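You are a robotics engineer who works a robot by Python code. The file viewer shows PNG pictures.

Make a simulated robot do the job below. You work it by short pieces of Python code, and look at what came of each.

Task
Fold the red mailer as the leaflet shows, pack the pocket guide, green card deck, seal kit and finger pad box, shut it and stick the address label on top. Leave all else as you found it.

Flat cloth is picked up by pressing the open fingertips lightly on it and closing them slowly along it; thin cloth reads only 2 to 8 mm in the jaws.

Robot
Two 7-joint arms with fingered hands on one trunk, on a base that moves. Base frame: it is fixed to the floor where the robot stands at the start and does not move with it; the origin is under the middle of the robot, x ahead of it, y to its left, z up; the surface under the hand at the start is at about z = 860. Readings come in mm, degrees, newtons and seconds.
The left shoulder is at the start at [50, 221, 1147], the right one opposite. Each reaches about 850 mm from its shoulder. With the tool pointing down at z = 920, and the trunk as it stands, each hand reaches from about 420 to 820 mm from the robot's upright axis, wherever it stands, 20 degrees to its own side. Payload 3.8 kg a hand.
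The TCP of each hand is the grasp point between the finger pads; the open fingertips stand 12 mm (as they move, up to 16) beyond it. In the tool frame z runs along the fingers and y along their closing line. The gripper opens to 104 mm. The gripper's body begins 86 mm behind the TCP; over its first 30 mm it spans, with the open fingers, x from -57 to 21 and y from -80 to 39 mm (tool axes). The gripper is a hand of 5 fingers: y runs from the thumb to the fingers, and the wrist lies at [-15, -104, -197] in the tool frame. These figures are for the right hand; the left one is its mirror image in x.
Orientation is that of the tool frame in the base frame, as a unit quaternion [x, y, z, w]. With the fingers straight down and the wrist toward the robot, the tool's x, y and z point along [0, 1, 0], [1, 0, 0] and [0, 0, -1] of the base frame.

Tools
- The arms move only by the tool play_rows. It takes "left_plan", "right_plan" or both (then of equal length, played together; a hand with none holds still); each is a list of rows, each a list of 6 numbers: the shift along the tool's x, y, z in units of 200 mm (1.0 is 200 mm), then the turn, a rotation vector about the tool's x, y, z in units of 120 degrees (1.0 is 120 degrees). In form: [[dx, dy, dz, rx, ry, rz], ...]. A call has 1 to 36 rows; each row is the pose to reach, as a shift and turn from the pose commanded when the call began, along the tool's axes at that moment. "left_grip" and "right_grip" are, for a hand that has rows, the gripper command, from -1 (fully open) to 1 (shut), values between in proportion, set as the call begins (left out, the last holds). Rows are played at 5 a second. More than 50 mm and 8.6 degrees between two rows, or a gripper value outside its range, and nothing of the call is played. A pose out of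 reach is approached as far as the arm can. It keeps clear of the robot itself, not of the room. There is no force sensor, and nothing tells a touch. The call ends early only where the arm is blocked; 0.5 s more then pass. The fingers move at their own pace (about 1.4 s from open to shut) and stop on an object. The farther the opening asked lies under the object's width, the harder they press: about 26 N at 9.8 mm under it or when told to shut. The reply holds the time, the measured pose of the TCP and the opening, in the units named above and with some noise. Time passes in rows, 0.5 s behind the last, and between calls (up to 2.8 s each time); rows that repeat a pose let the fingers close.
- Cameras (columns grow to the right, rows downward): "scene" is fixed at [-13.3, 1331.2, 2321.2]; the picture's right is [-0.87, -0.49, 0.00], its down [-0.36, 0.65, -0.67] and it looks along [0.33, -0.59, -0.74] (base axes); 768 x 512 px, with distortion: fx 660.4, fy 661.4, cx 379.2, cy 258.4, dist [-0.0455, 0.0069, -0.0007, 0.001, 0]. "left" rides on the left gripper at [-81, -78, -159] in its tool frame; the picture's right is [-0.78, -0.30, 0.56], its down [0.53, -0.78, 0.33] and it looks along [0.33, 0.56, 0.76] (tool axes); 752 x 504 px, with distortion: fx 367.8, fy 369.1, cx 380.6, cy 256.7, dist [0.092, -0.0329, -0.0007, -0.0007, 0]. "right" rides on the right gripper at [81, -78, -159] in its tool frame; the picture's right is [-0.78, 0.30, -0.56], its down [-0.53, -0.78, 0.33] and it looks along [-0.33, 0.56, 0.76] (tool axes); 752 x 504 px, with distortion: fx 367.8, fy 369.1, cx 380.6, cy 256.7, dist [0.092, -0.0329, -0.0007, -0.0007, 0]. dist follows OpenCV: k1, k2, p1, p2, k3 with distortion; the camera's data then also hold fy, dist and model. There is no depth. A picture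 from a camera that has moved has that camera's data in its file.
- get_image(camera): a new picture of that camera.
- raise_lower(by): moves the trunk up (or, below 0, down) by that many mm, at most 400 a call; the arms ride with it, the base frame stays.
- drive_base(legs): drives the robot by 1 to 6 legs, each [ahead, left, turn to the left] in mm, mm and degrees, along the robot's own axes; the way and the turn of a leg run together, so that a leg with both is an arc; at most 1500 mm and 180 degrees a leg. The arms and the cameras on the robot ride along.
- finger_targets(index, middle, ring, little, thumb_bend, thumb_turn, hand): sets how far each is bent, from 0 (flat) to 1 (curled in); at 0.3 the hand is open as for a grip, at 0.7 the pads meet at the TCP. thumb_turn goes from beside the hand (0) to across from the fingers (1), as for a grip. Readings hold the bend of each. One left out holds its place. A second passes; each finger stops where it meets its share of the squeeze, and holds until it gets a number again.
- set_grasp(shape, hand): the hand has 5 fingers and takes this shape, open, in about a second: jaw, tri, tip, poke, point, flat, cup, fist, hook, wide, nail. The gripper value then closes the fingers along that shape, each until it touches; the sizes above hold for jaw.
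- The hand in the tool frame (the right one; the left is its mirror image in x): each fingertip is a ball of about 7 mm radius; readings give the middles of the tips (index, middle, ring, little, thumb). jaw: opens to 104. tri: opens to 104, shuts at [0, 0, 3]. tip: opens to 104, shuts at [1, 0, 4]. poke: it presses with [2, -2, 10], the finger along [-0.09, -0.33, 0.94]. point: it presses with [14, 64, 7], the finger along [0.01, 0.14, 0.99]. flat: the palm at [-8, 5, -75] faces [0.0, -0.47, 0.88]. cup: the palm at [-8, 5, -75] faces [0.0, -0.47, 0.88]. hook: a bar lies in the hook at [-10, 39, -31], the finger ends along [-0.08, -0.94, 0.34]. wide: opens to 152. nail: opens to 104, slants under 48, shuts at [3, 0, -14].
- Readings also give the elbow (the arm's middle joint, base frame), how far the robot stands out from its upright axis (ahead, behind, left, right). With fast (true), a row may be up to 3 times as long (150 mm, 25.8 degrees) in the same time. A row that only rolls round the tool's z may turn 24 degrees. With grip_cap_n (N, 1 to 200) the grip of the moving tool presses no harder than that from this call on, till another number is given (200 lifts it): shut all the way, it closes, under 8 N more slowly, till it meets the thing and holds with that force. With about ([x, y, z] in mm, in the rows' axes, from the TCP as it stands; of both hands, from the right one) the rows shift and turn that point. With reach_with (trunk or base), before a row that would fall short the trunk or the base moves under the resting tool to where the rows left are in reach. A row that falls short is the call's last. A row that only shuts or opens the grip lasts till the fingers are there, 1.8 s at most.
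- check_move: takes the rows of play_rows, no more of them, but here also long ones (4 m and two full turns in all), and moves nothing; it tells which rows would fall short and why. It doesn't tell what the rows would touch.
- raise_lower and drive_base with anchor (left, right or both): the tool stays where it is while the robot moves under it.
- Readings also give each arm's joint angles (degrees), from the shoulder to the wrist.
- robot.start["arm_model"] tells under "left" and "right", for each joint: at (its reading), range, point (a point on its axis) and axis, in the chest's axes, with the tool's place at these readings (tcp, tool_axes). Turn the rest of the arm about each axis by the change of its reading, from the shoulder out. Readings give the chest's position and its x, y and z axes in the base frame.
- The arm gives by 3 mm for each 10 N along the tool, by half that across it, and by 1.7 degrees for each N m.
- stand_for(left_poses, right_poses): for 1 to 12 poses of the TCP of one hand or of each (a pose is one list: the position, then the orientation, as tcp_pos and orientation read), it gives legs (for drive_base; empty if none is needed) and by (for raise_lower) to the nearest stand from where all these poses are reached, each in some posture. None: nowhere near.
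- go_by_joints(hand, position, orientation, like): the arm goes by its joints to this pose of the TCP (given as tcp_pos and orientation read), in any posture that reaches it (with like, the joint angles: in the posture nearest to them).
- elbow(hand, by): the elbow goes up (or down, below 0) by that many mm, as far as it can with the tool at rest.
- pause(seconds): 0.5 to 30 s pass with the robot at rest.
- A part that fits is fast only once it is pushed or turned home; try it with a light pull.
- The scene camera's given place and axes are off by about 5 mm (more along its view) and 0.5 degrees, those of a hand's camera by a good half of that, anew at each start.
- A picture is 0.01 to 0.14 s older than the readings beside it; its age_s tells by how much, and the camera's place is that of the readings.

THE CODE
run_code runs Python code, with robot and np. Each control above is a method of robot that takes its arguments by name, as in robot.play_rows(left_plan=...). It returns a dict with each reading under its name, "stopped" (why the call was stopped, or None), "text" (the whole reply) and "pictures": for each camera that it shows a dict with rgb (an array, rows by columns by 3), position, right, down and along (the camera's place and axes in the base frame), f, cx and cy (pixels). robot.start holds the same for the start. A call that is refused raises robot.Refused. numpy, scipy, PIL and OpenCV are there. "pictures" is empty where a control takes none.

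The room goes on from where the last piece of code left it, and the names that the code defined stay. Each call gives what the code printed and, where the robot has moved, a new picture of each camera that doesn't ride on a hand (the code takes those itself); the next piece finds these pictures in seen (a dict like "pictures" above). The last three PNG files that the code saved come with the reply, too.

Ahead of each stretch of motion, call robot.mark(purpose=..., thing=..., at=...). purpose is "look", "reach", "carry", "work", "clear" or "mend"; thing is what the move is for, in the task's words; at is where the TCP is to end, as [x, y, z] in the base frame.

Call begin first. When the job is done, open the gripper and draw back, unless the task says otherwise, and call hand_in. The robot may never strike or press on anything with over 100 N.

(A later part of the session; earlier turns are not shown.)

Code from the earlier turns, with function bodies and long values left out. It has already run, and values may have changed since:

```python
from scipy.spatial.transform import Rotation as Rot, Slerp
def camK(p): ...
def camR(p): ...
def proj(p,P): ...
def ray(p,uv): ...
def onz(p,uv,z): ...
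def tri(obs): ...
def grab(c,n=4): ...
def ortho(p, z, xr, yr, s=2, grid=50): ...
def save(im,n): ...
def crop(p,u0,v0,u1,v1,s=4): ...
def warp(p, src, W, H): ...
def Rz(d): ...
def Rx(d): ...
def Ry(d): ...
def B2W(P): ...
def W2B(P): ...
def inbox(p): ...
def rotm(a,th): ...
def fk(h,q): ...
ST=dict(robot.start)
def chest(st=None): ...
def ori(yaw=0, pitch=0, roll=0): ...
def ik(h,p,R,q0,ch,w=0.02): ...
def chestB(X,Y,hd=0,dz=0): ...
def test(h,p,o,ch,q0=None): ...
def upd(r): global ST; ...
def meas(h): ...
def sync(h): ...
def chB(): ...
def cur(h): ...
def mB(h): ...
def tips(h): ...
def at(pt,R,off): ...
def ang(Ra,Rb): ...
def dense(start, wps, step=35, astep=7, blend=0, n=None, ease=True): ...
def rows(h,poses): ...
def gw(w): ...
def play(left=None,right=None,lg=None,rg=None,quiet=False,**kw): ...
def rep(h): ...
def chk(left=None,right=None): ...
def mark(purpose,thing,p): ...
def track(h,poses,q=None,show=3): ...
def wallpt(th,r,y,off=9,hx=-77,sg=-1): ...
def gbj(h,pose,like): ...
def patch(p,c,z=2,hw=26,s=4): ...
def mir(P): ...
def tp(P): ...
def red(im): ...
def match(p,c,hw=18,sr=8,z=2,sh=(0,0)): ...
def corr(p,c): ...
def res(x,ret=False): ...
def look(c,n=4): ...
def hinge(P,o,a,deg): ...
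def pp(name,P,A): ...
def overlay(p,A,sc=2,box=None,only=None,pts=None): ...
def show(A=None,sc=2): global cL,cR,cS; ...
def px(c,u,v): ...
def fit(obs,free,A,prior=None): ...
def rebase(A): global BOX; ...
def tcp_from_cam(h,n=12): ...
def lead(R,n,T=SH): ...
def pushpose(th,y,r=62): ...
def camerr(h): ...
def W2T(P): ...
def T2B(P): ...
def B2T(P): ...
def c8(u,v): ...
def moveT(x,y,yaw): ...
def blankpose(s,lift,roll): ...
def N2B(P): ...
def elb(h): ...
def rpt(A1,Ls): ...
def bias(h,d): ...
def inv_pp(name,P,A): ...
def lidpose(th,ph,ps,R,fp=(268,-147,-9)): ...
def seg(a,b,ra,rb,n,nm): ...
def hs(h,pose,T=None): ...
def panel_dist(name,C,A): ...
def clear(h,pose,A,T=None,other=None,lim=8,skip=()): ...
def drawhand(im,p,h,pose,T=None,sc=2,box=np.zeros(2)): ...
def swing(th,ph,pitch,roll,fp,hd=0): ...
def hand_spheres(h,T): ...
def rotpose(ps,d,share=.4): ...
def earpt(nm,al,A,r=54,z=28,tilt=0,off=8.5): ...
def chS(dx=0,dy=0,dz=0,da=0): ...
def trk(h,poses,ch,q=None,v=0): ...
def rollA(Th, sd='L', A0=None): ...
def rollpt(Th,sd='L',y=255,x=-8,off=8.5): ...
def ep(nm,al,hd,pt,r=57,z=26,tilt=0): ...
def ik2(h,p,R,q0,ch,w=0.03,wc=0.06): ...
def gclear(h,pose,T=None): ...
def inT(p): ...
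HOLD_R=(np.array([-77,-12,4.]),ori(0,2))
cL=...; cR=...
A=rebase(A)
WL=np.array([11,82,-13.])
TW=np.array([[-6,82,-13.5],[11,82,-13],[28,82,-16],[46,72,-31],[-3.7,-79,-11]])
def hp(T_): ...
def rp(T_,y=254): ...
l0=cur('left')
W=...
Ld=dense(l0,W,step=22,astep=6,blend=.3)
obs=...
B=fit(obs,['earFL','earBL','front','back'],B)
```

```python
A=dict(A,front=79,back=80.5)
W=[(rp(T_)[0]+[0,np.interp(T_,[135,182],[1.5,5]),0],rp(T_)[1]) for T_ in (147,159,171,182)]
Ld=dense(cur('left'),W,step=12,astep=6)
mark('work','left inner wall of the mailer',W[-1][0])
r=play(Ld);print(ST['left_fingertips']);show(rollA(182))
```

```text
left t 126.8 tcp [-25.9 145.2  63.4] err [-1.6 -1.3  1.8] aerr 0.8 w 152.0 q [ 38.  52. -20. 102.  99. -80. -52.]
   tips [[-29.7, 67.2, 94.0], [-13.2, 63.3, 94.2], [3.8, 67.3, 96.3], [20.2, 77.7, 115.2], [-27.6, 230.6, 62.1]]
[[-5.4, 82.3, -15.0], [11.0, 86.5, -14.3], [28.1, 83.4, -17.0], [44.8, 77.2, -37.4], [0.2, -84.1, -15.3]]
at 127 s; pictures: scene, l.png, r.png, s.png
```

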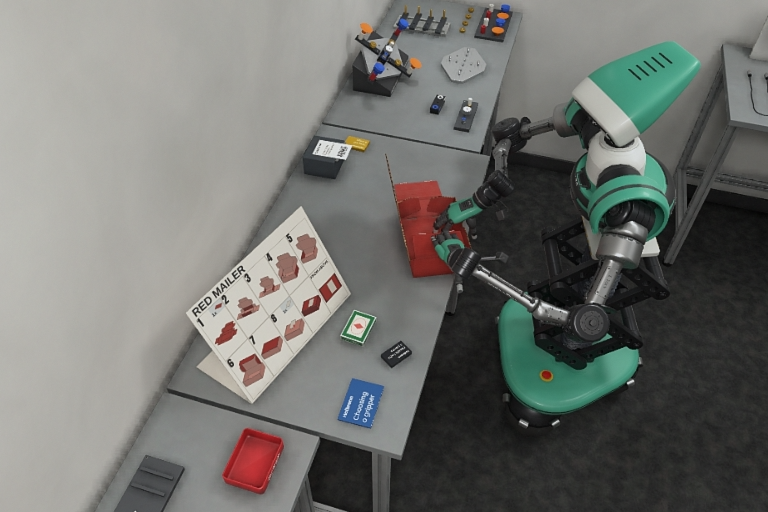

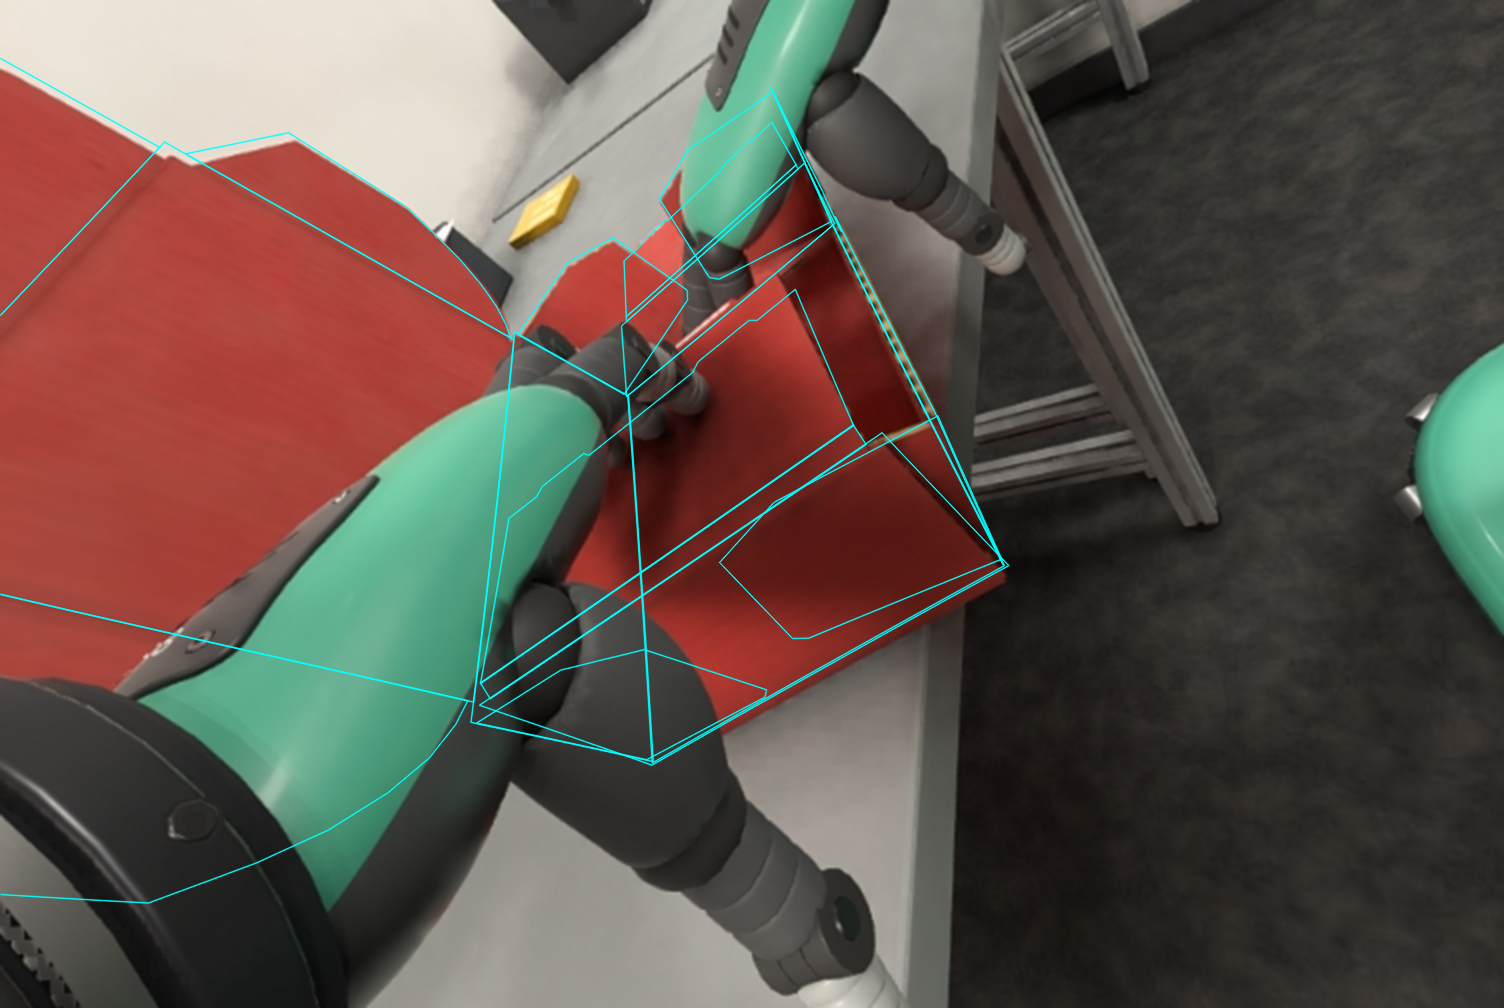

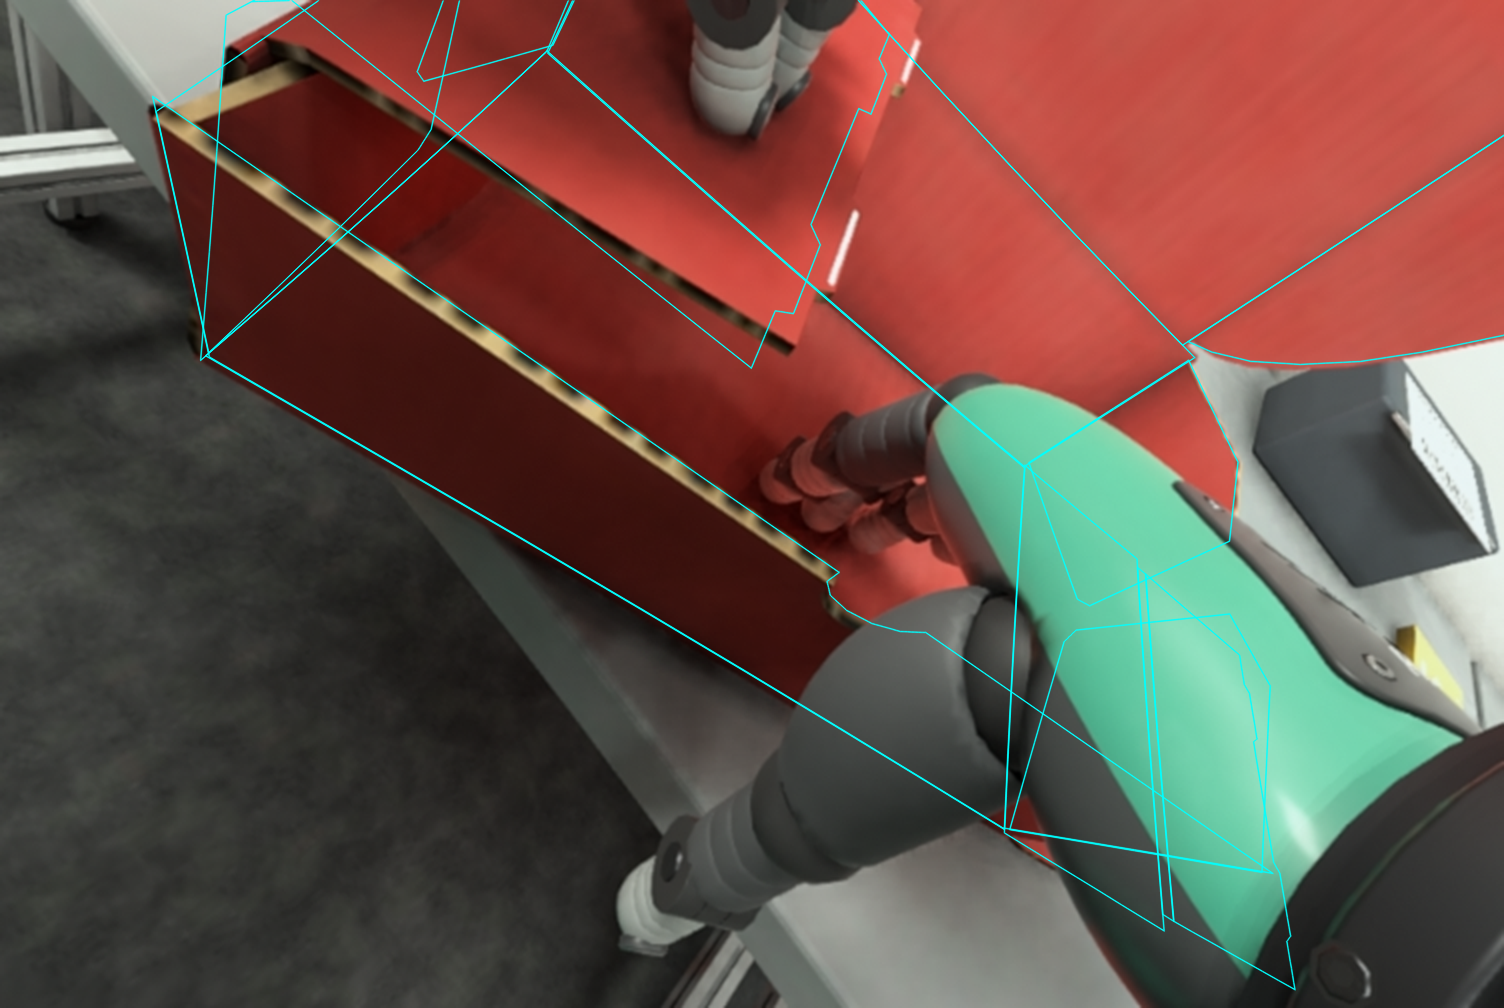

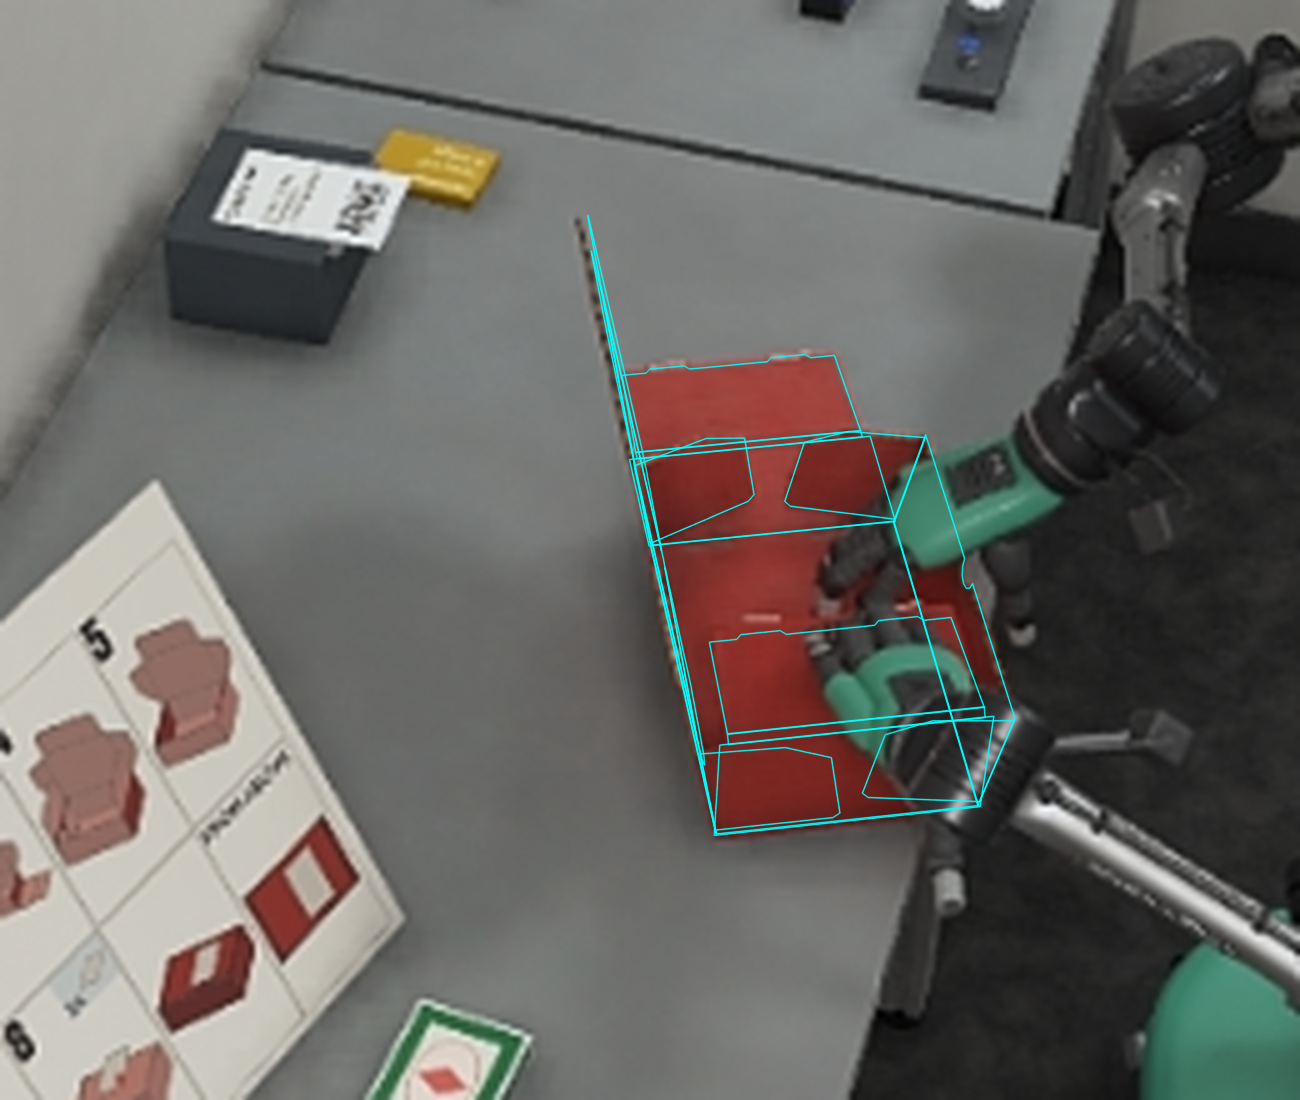

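```python
def gww(w): return float(np.clip(1-2*w/152,-1,1))
l0=cur('left');tgt=(np.array([-22,106,61.5]),ori(-89,9))
Ld=dense(l0,[tgt],n=4,ease=False)
r=play(Ld+[tgt],lg=gww(70));print(ST['left_fingertips'],ST['left_bend']);rep('right');show(rollA(208))
```

```text
left t 128.3 tcp [-24.2 105.1  63.6] err [-2.2 -0.9  2.1] aerr 0.6 w 79.7 q [ 44.  47. -26. 102.  93. -80. -47.]
   tips [[-29.6, 60.2, 67.3], [-12.2, 60.8, 67.2], [4.6, 63.1, 71.1], [18.4, 62.0, 85.0], [-24.7, 153.9, 53.0]]
[[-6.0, 44.9, 3.7], [11.4, 44.4, 3.8], [28.3, 43.0, -0.4], [42.0, 46.6, -13.9], [0.1, -49.9, 2.4]] [0.41, 0.41, 0.43, 0.41, 0.37, 0.98]
right t 128.3 tcp [-75.1 -11.4   9.7] err [2.8 1.4 5.7] aerr 2.0 w 100.0 q [ 61.  22. -72. 115.  21. -91.  67.]
   tips [[-19.2, -5.5, 11.2], [-17.2, -22.2, 9.3], [-17.6, -38.8, 12.4], [-20.5, -54.5, 33.2], [-132.6, -11.9, 3.6]]
at 129 s; pictures: scene, l.png, r.png, s.png
```

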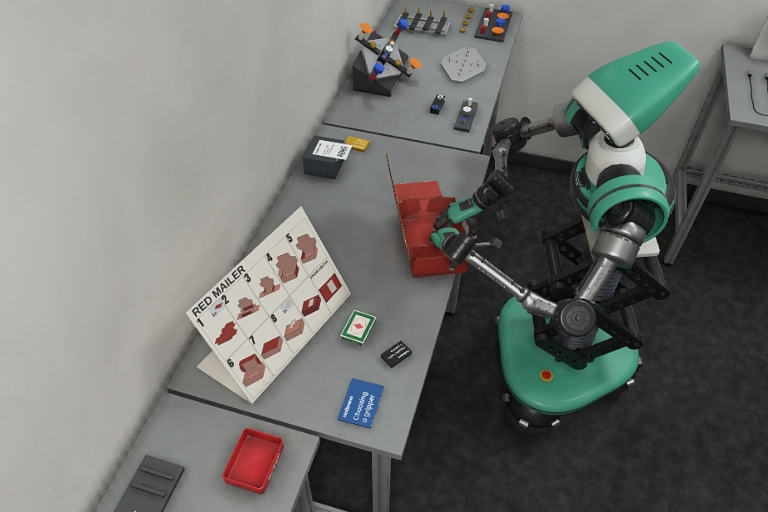

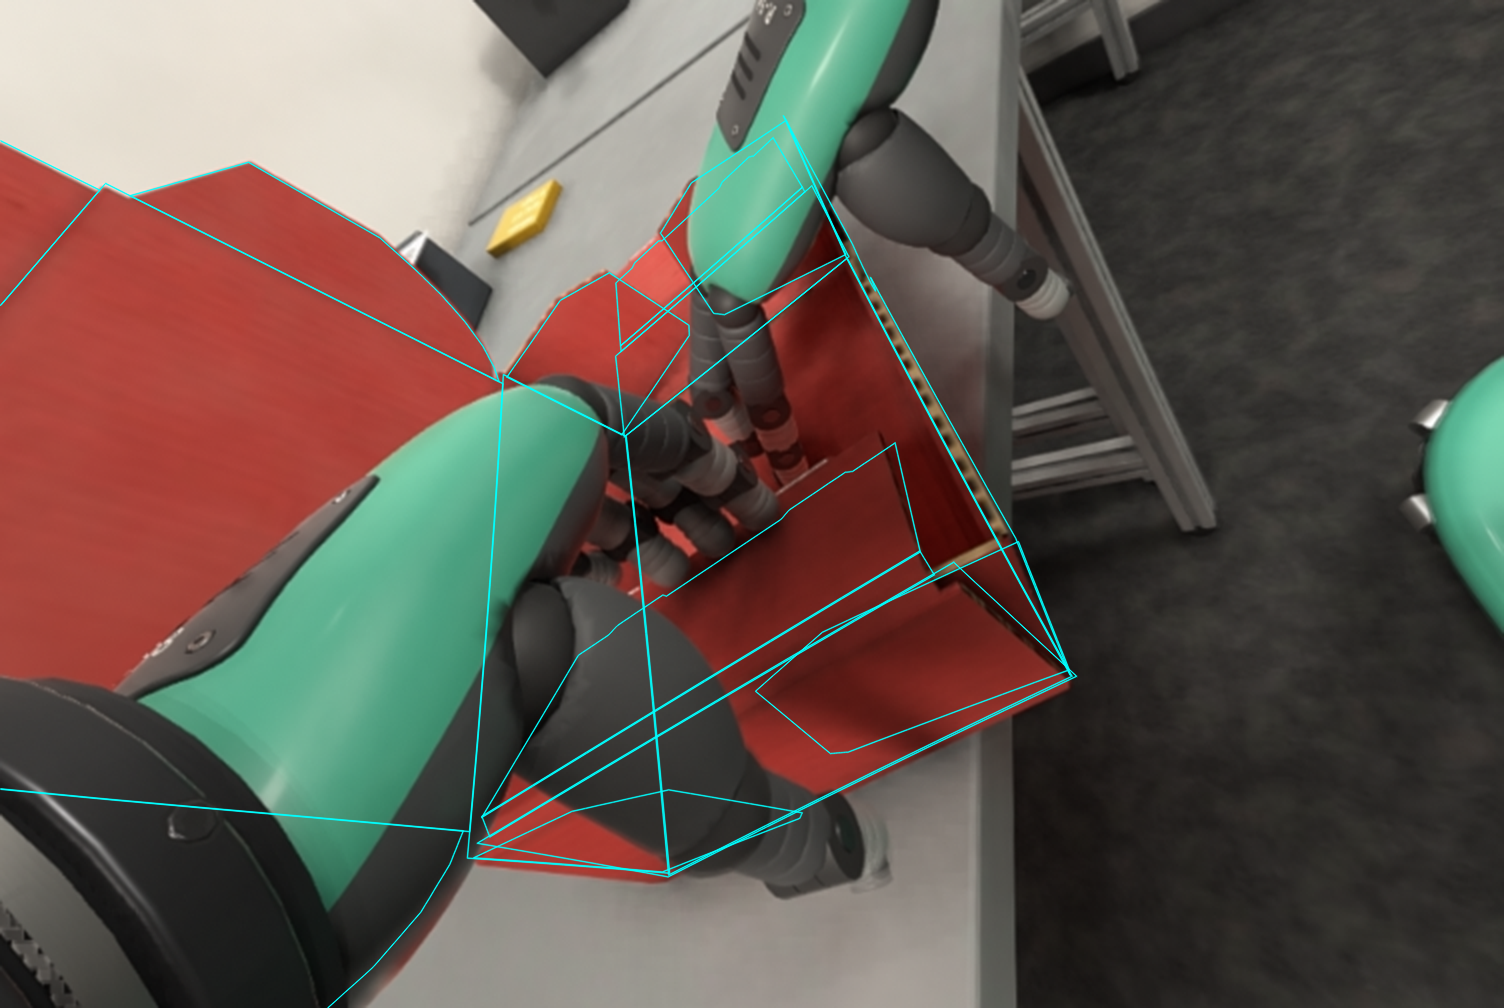

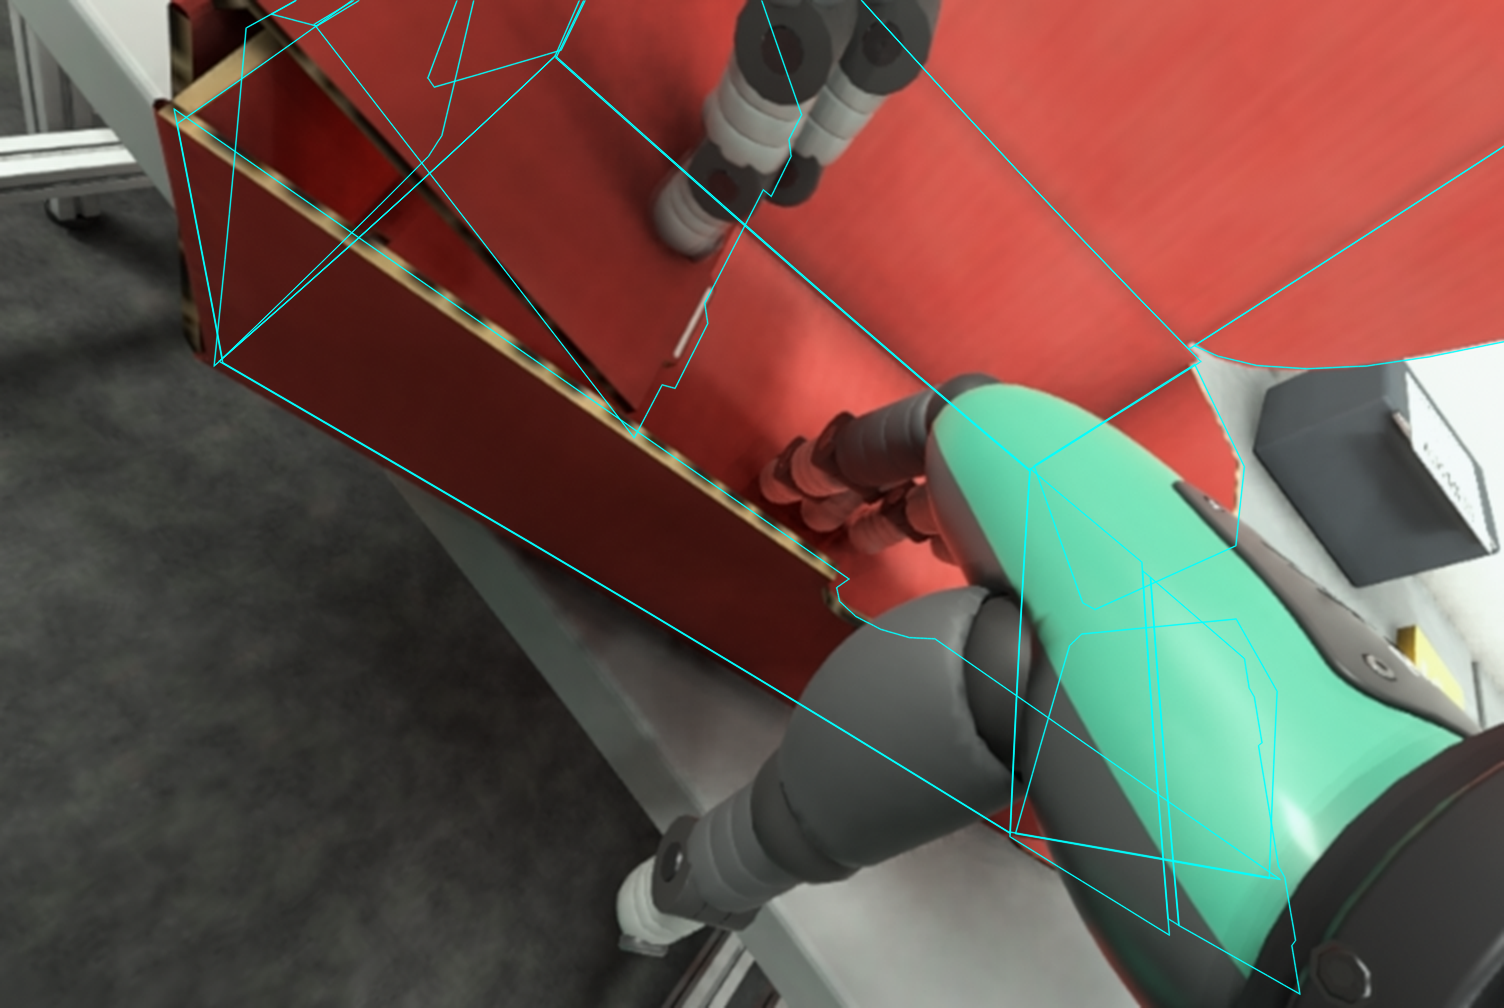

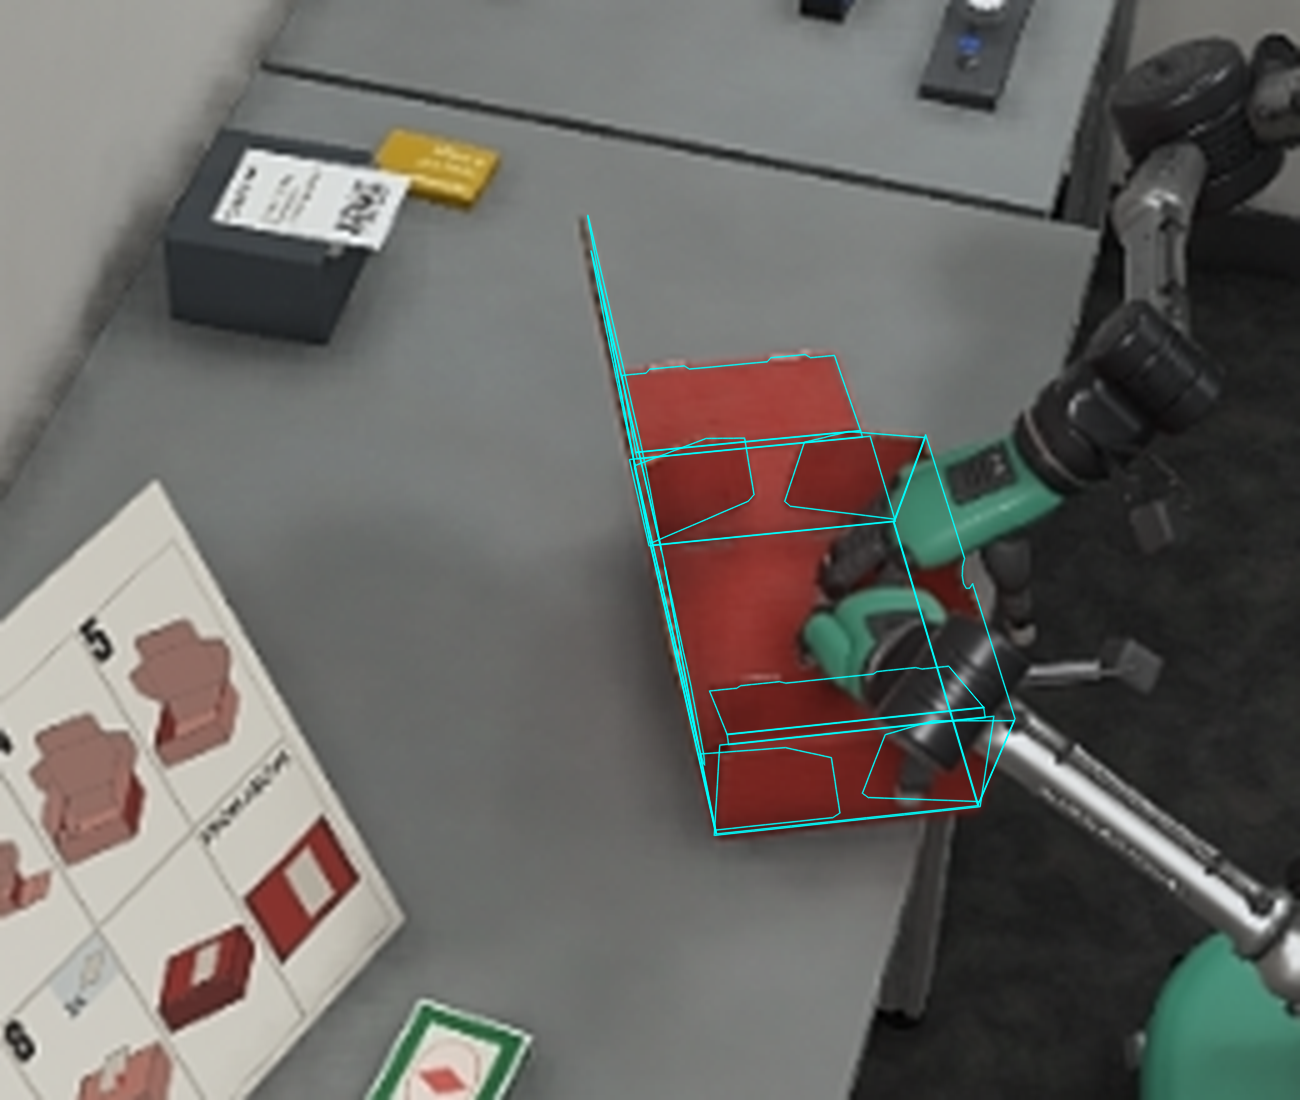

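```python
l0=cur('left');tgt=(np.array([-18,108.5,30]),ori(-89.5,8))
Ld=dense(l0,[(np.array([-20,108.5,48.]),ori(-89.3,8.5)),tgt],n=4,ease=False)
r=play(Ld+[tgt],lg=gww(26));print(ST['left_fingertips'],ST['left_bend']);show(rollA(248))
```

```text
left t 130.7 tcp [-18.9 106.   41. ] err [-0.9 -2.5 11. ] aerr 1.7 w 53.1 q [ 42.  46. -26. 100.  92. -79. -51.]
   tips [[-25.3, 66.6, 43.4], [-7.8, 65.0, 44.5], [8.1, 69.2, 47.7], [23.7, 72.2, 59.1], [-19.3, 129.2, 34.4]]
[[-6.5, 39.2, 4.1], [11.0, 41.0, 3.5], [26.9, 37.5, -0.2], [42.7, 36.5, -11.8], [-0.3, -24.0, 2.7]] [0.45, 0.44, 0.47, 0.5, 0.56, 1.0]
at 131 s; pictures: scene, l.png, r.png, s.png
```

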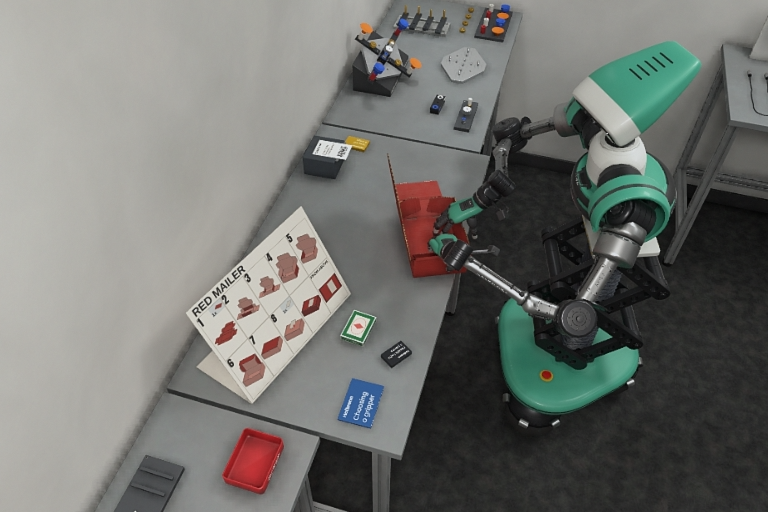

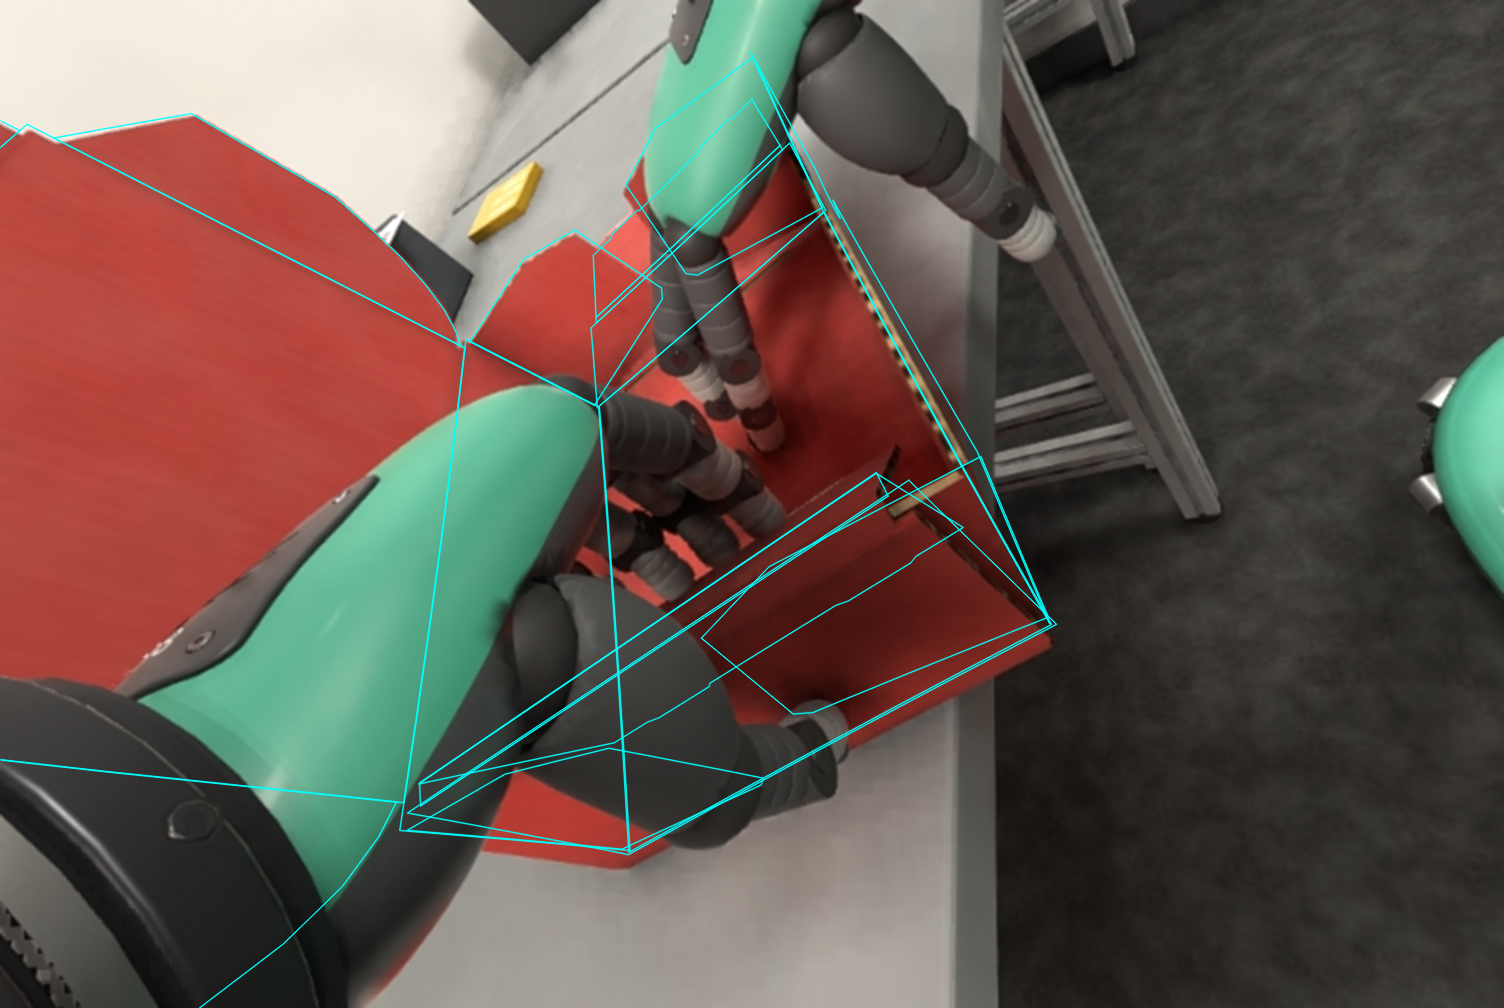

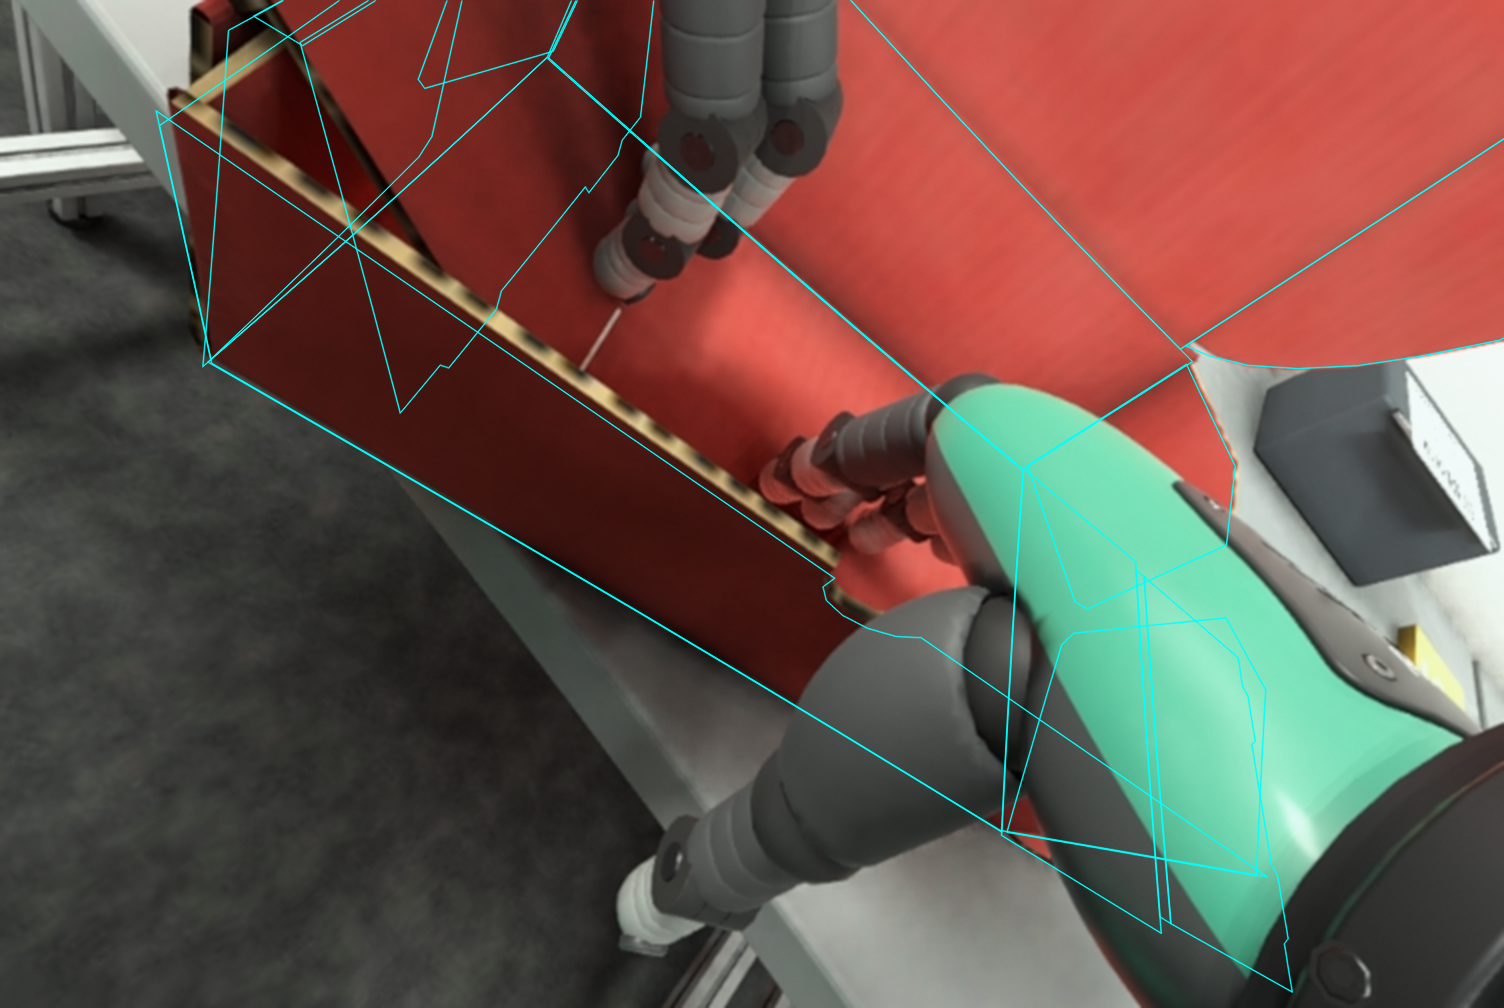

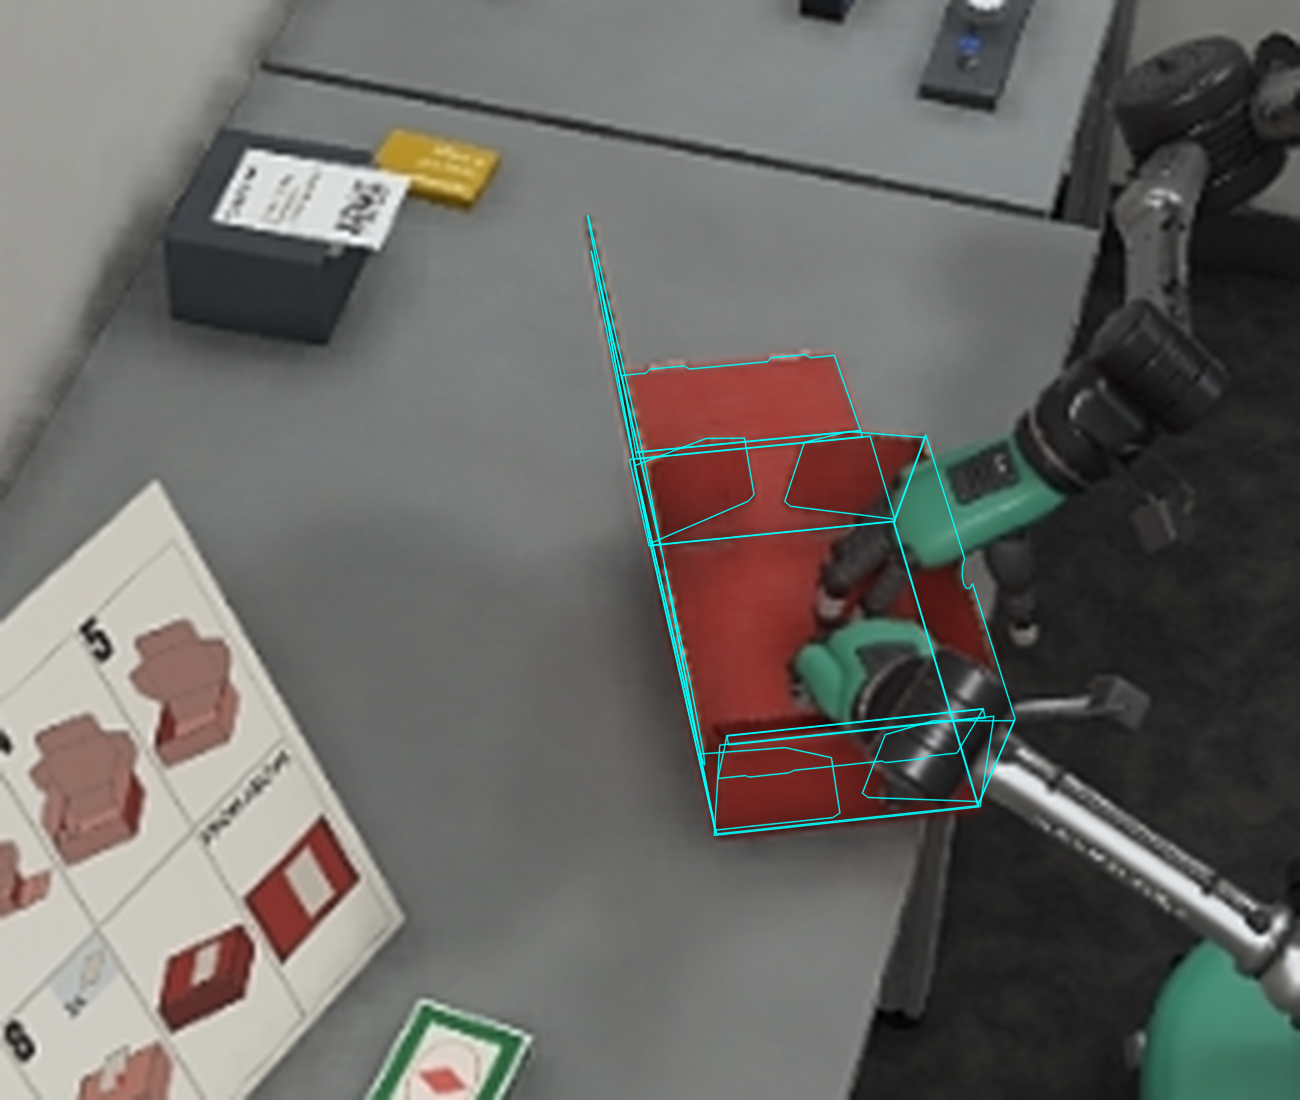

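```python
q=robot.get_image(camera='left');print({k:v for k,v in q.items() if k.startswith('left')})
save(crop(cL,230,170,560,450,4.5),'c');save(crop(cR,60,0,400,220,4.4),'c2')
```

```text
{}
at 131 s; pictures: c.png, c2.png
```

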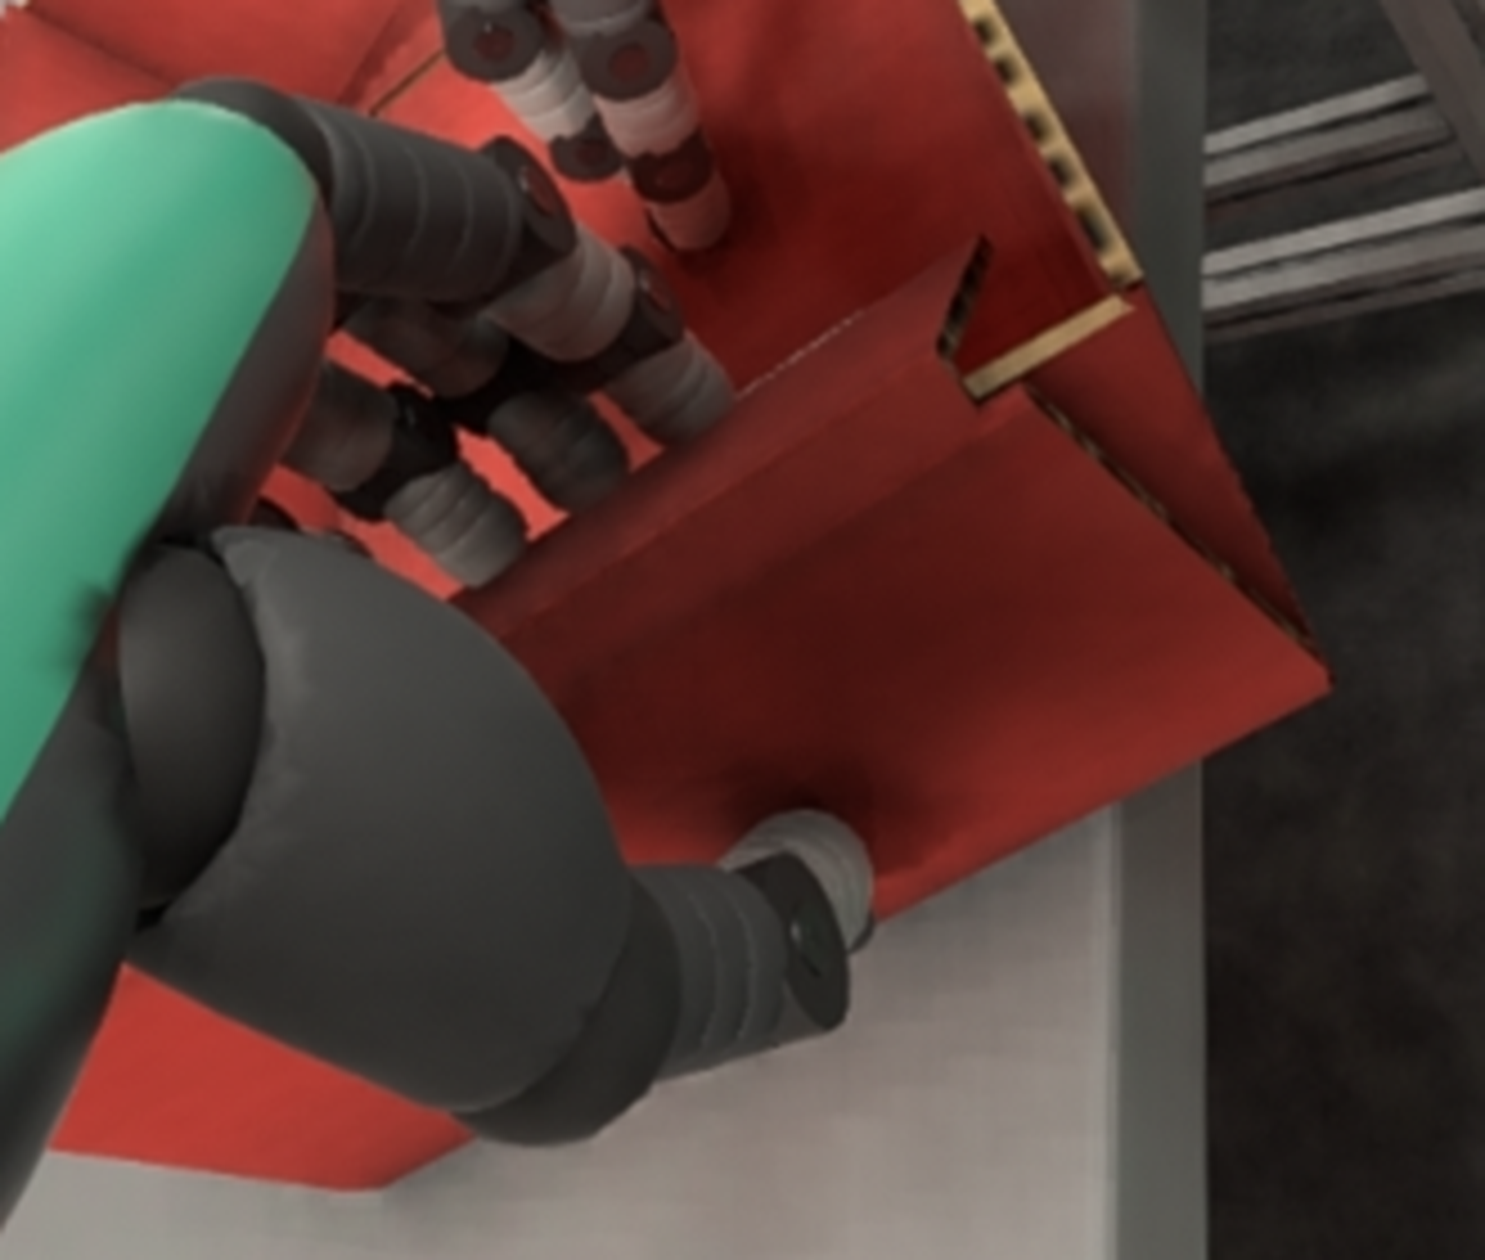

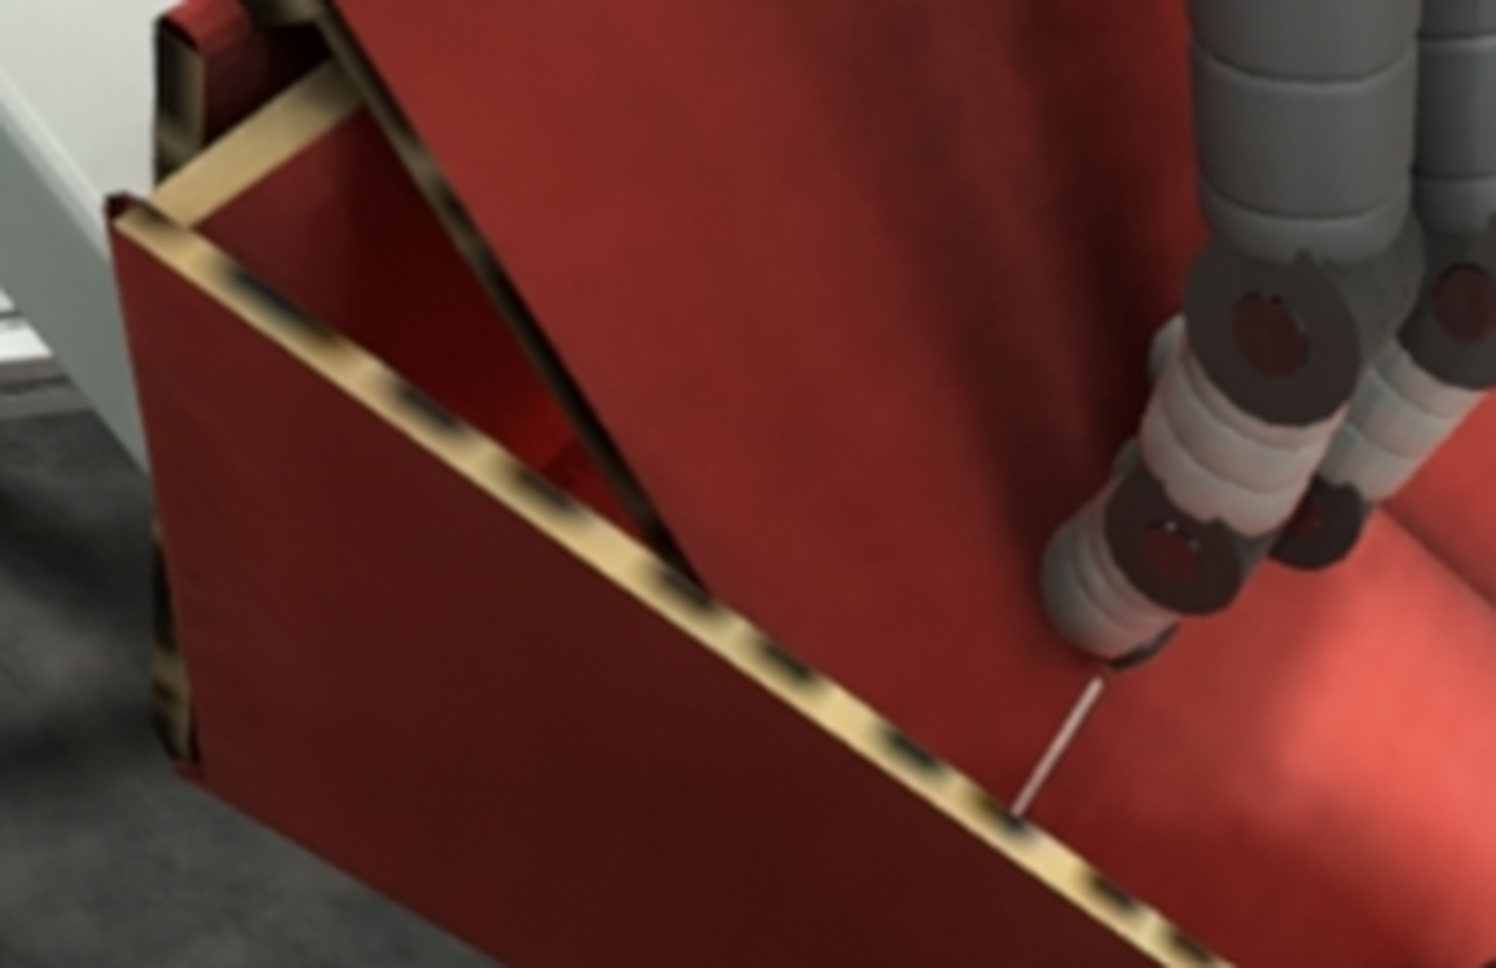

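```python
def rerr(h):
    p,R=mB(h);c,C=cur(h);return (p-c).round(1),np.degrees(Rot.from_matrix(R@C.T).as_rotvec()).round(1)
print(rerr('left'))
r=upd(robot.pause(seconds=0.5));rep('left');print(rerr('left'),ST['left_fingertips'],ST['left_bend']);rep('right')
B=dict(A,sideL=90,stripL=55,innerL=80)
obs=[('l','innerL',(-71,276.5),(896,446)),('l','innerL',(-74,203),(878,494)),('l','sideL',(-77.5,197),(918,512)),('r','innerL',[(-74,203),(-71,276.5)],(433,262)),('r','innerL',[(-74,203),(-71,276.5)],(300,40)),('r','innerL',(-29,280),(620,309)),('r','front',(-152,118),(175,100))]
B=fit(obs,['sideL','stripL','innerL','front'],B)
```

```text
(array([-0.9, -2.5, 11. ]), array([-1.5, -0.6, -0.2]))
left t 131.2 tcp [-18.9 106.   40.9] err [-0.9 -2.5 10.9] aerr 1.8 w 53.2 q [ 42.  46. -26. 100.  92. -79. -51.]
   tips [[-25.3, 66.6, 43.4], [-7.8, 65.1, 44.4], [8.1, 69.2, 47.7], [23.3, 71.2, 58.9], [-19.3, 129.2, 34.2]]
(array([-0.9, -2.5, 10.9]), array([-1.7, -0.6, -0.2])) [[-6.5, 39.2, 4.1], [11.0, 41.0, 3.5], [26.9, 37.5, -0.2], [42.2, 37.5, -11.5], [-0.3, -24.0, 2.7]] [0.45, 0.44, 0.47, 0.49, 0.56, 1.0]
right t 131.2 tcp [-75.  -11.7  10.8] err [3.  1.1 6.8] aerr 1.9 w 100.3 q [ 61.  22. -72. 115.  21. -91.  67.]
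   tips [[-19.1, -5.7, 12.1], [-16.6, -22.4, 11.5], [-17.4, -39.0, 13.3], [-20.2, -54.7, 34.1], [-132.5, -12.4, 4.8]]
{'sideL': 85.3, 'stripL': 45.9, 'innerL': 87.9, 'front': 81.2} res [-0.1 -6.3  2.4 -0.3 -1.3 -2.6 -1.6 -6.3 -0.7 -0.6 -0.9 -1.4]
at 131 s; pictures: scene
```

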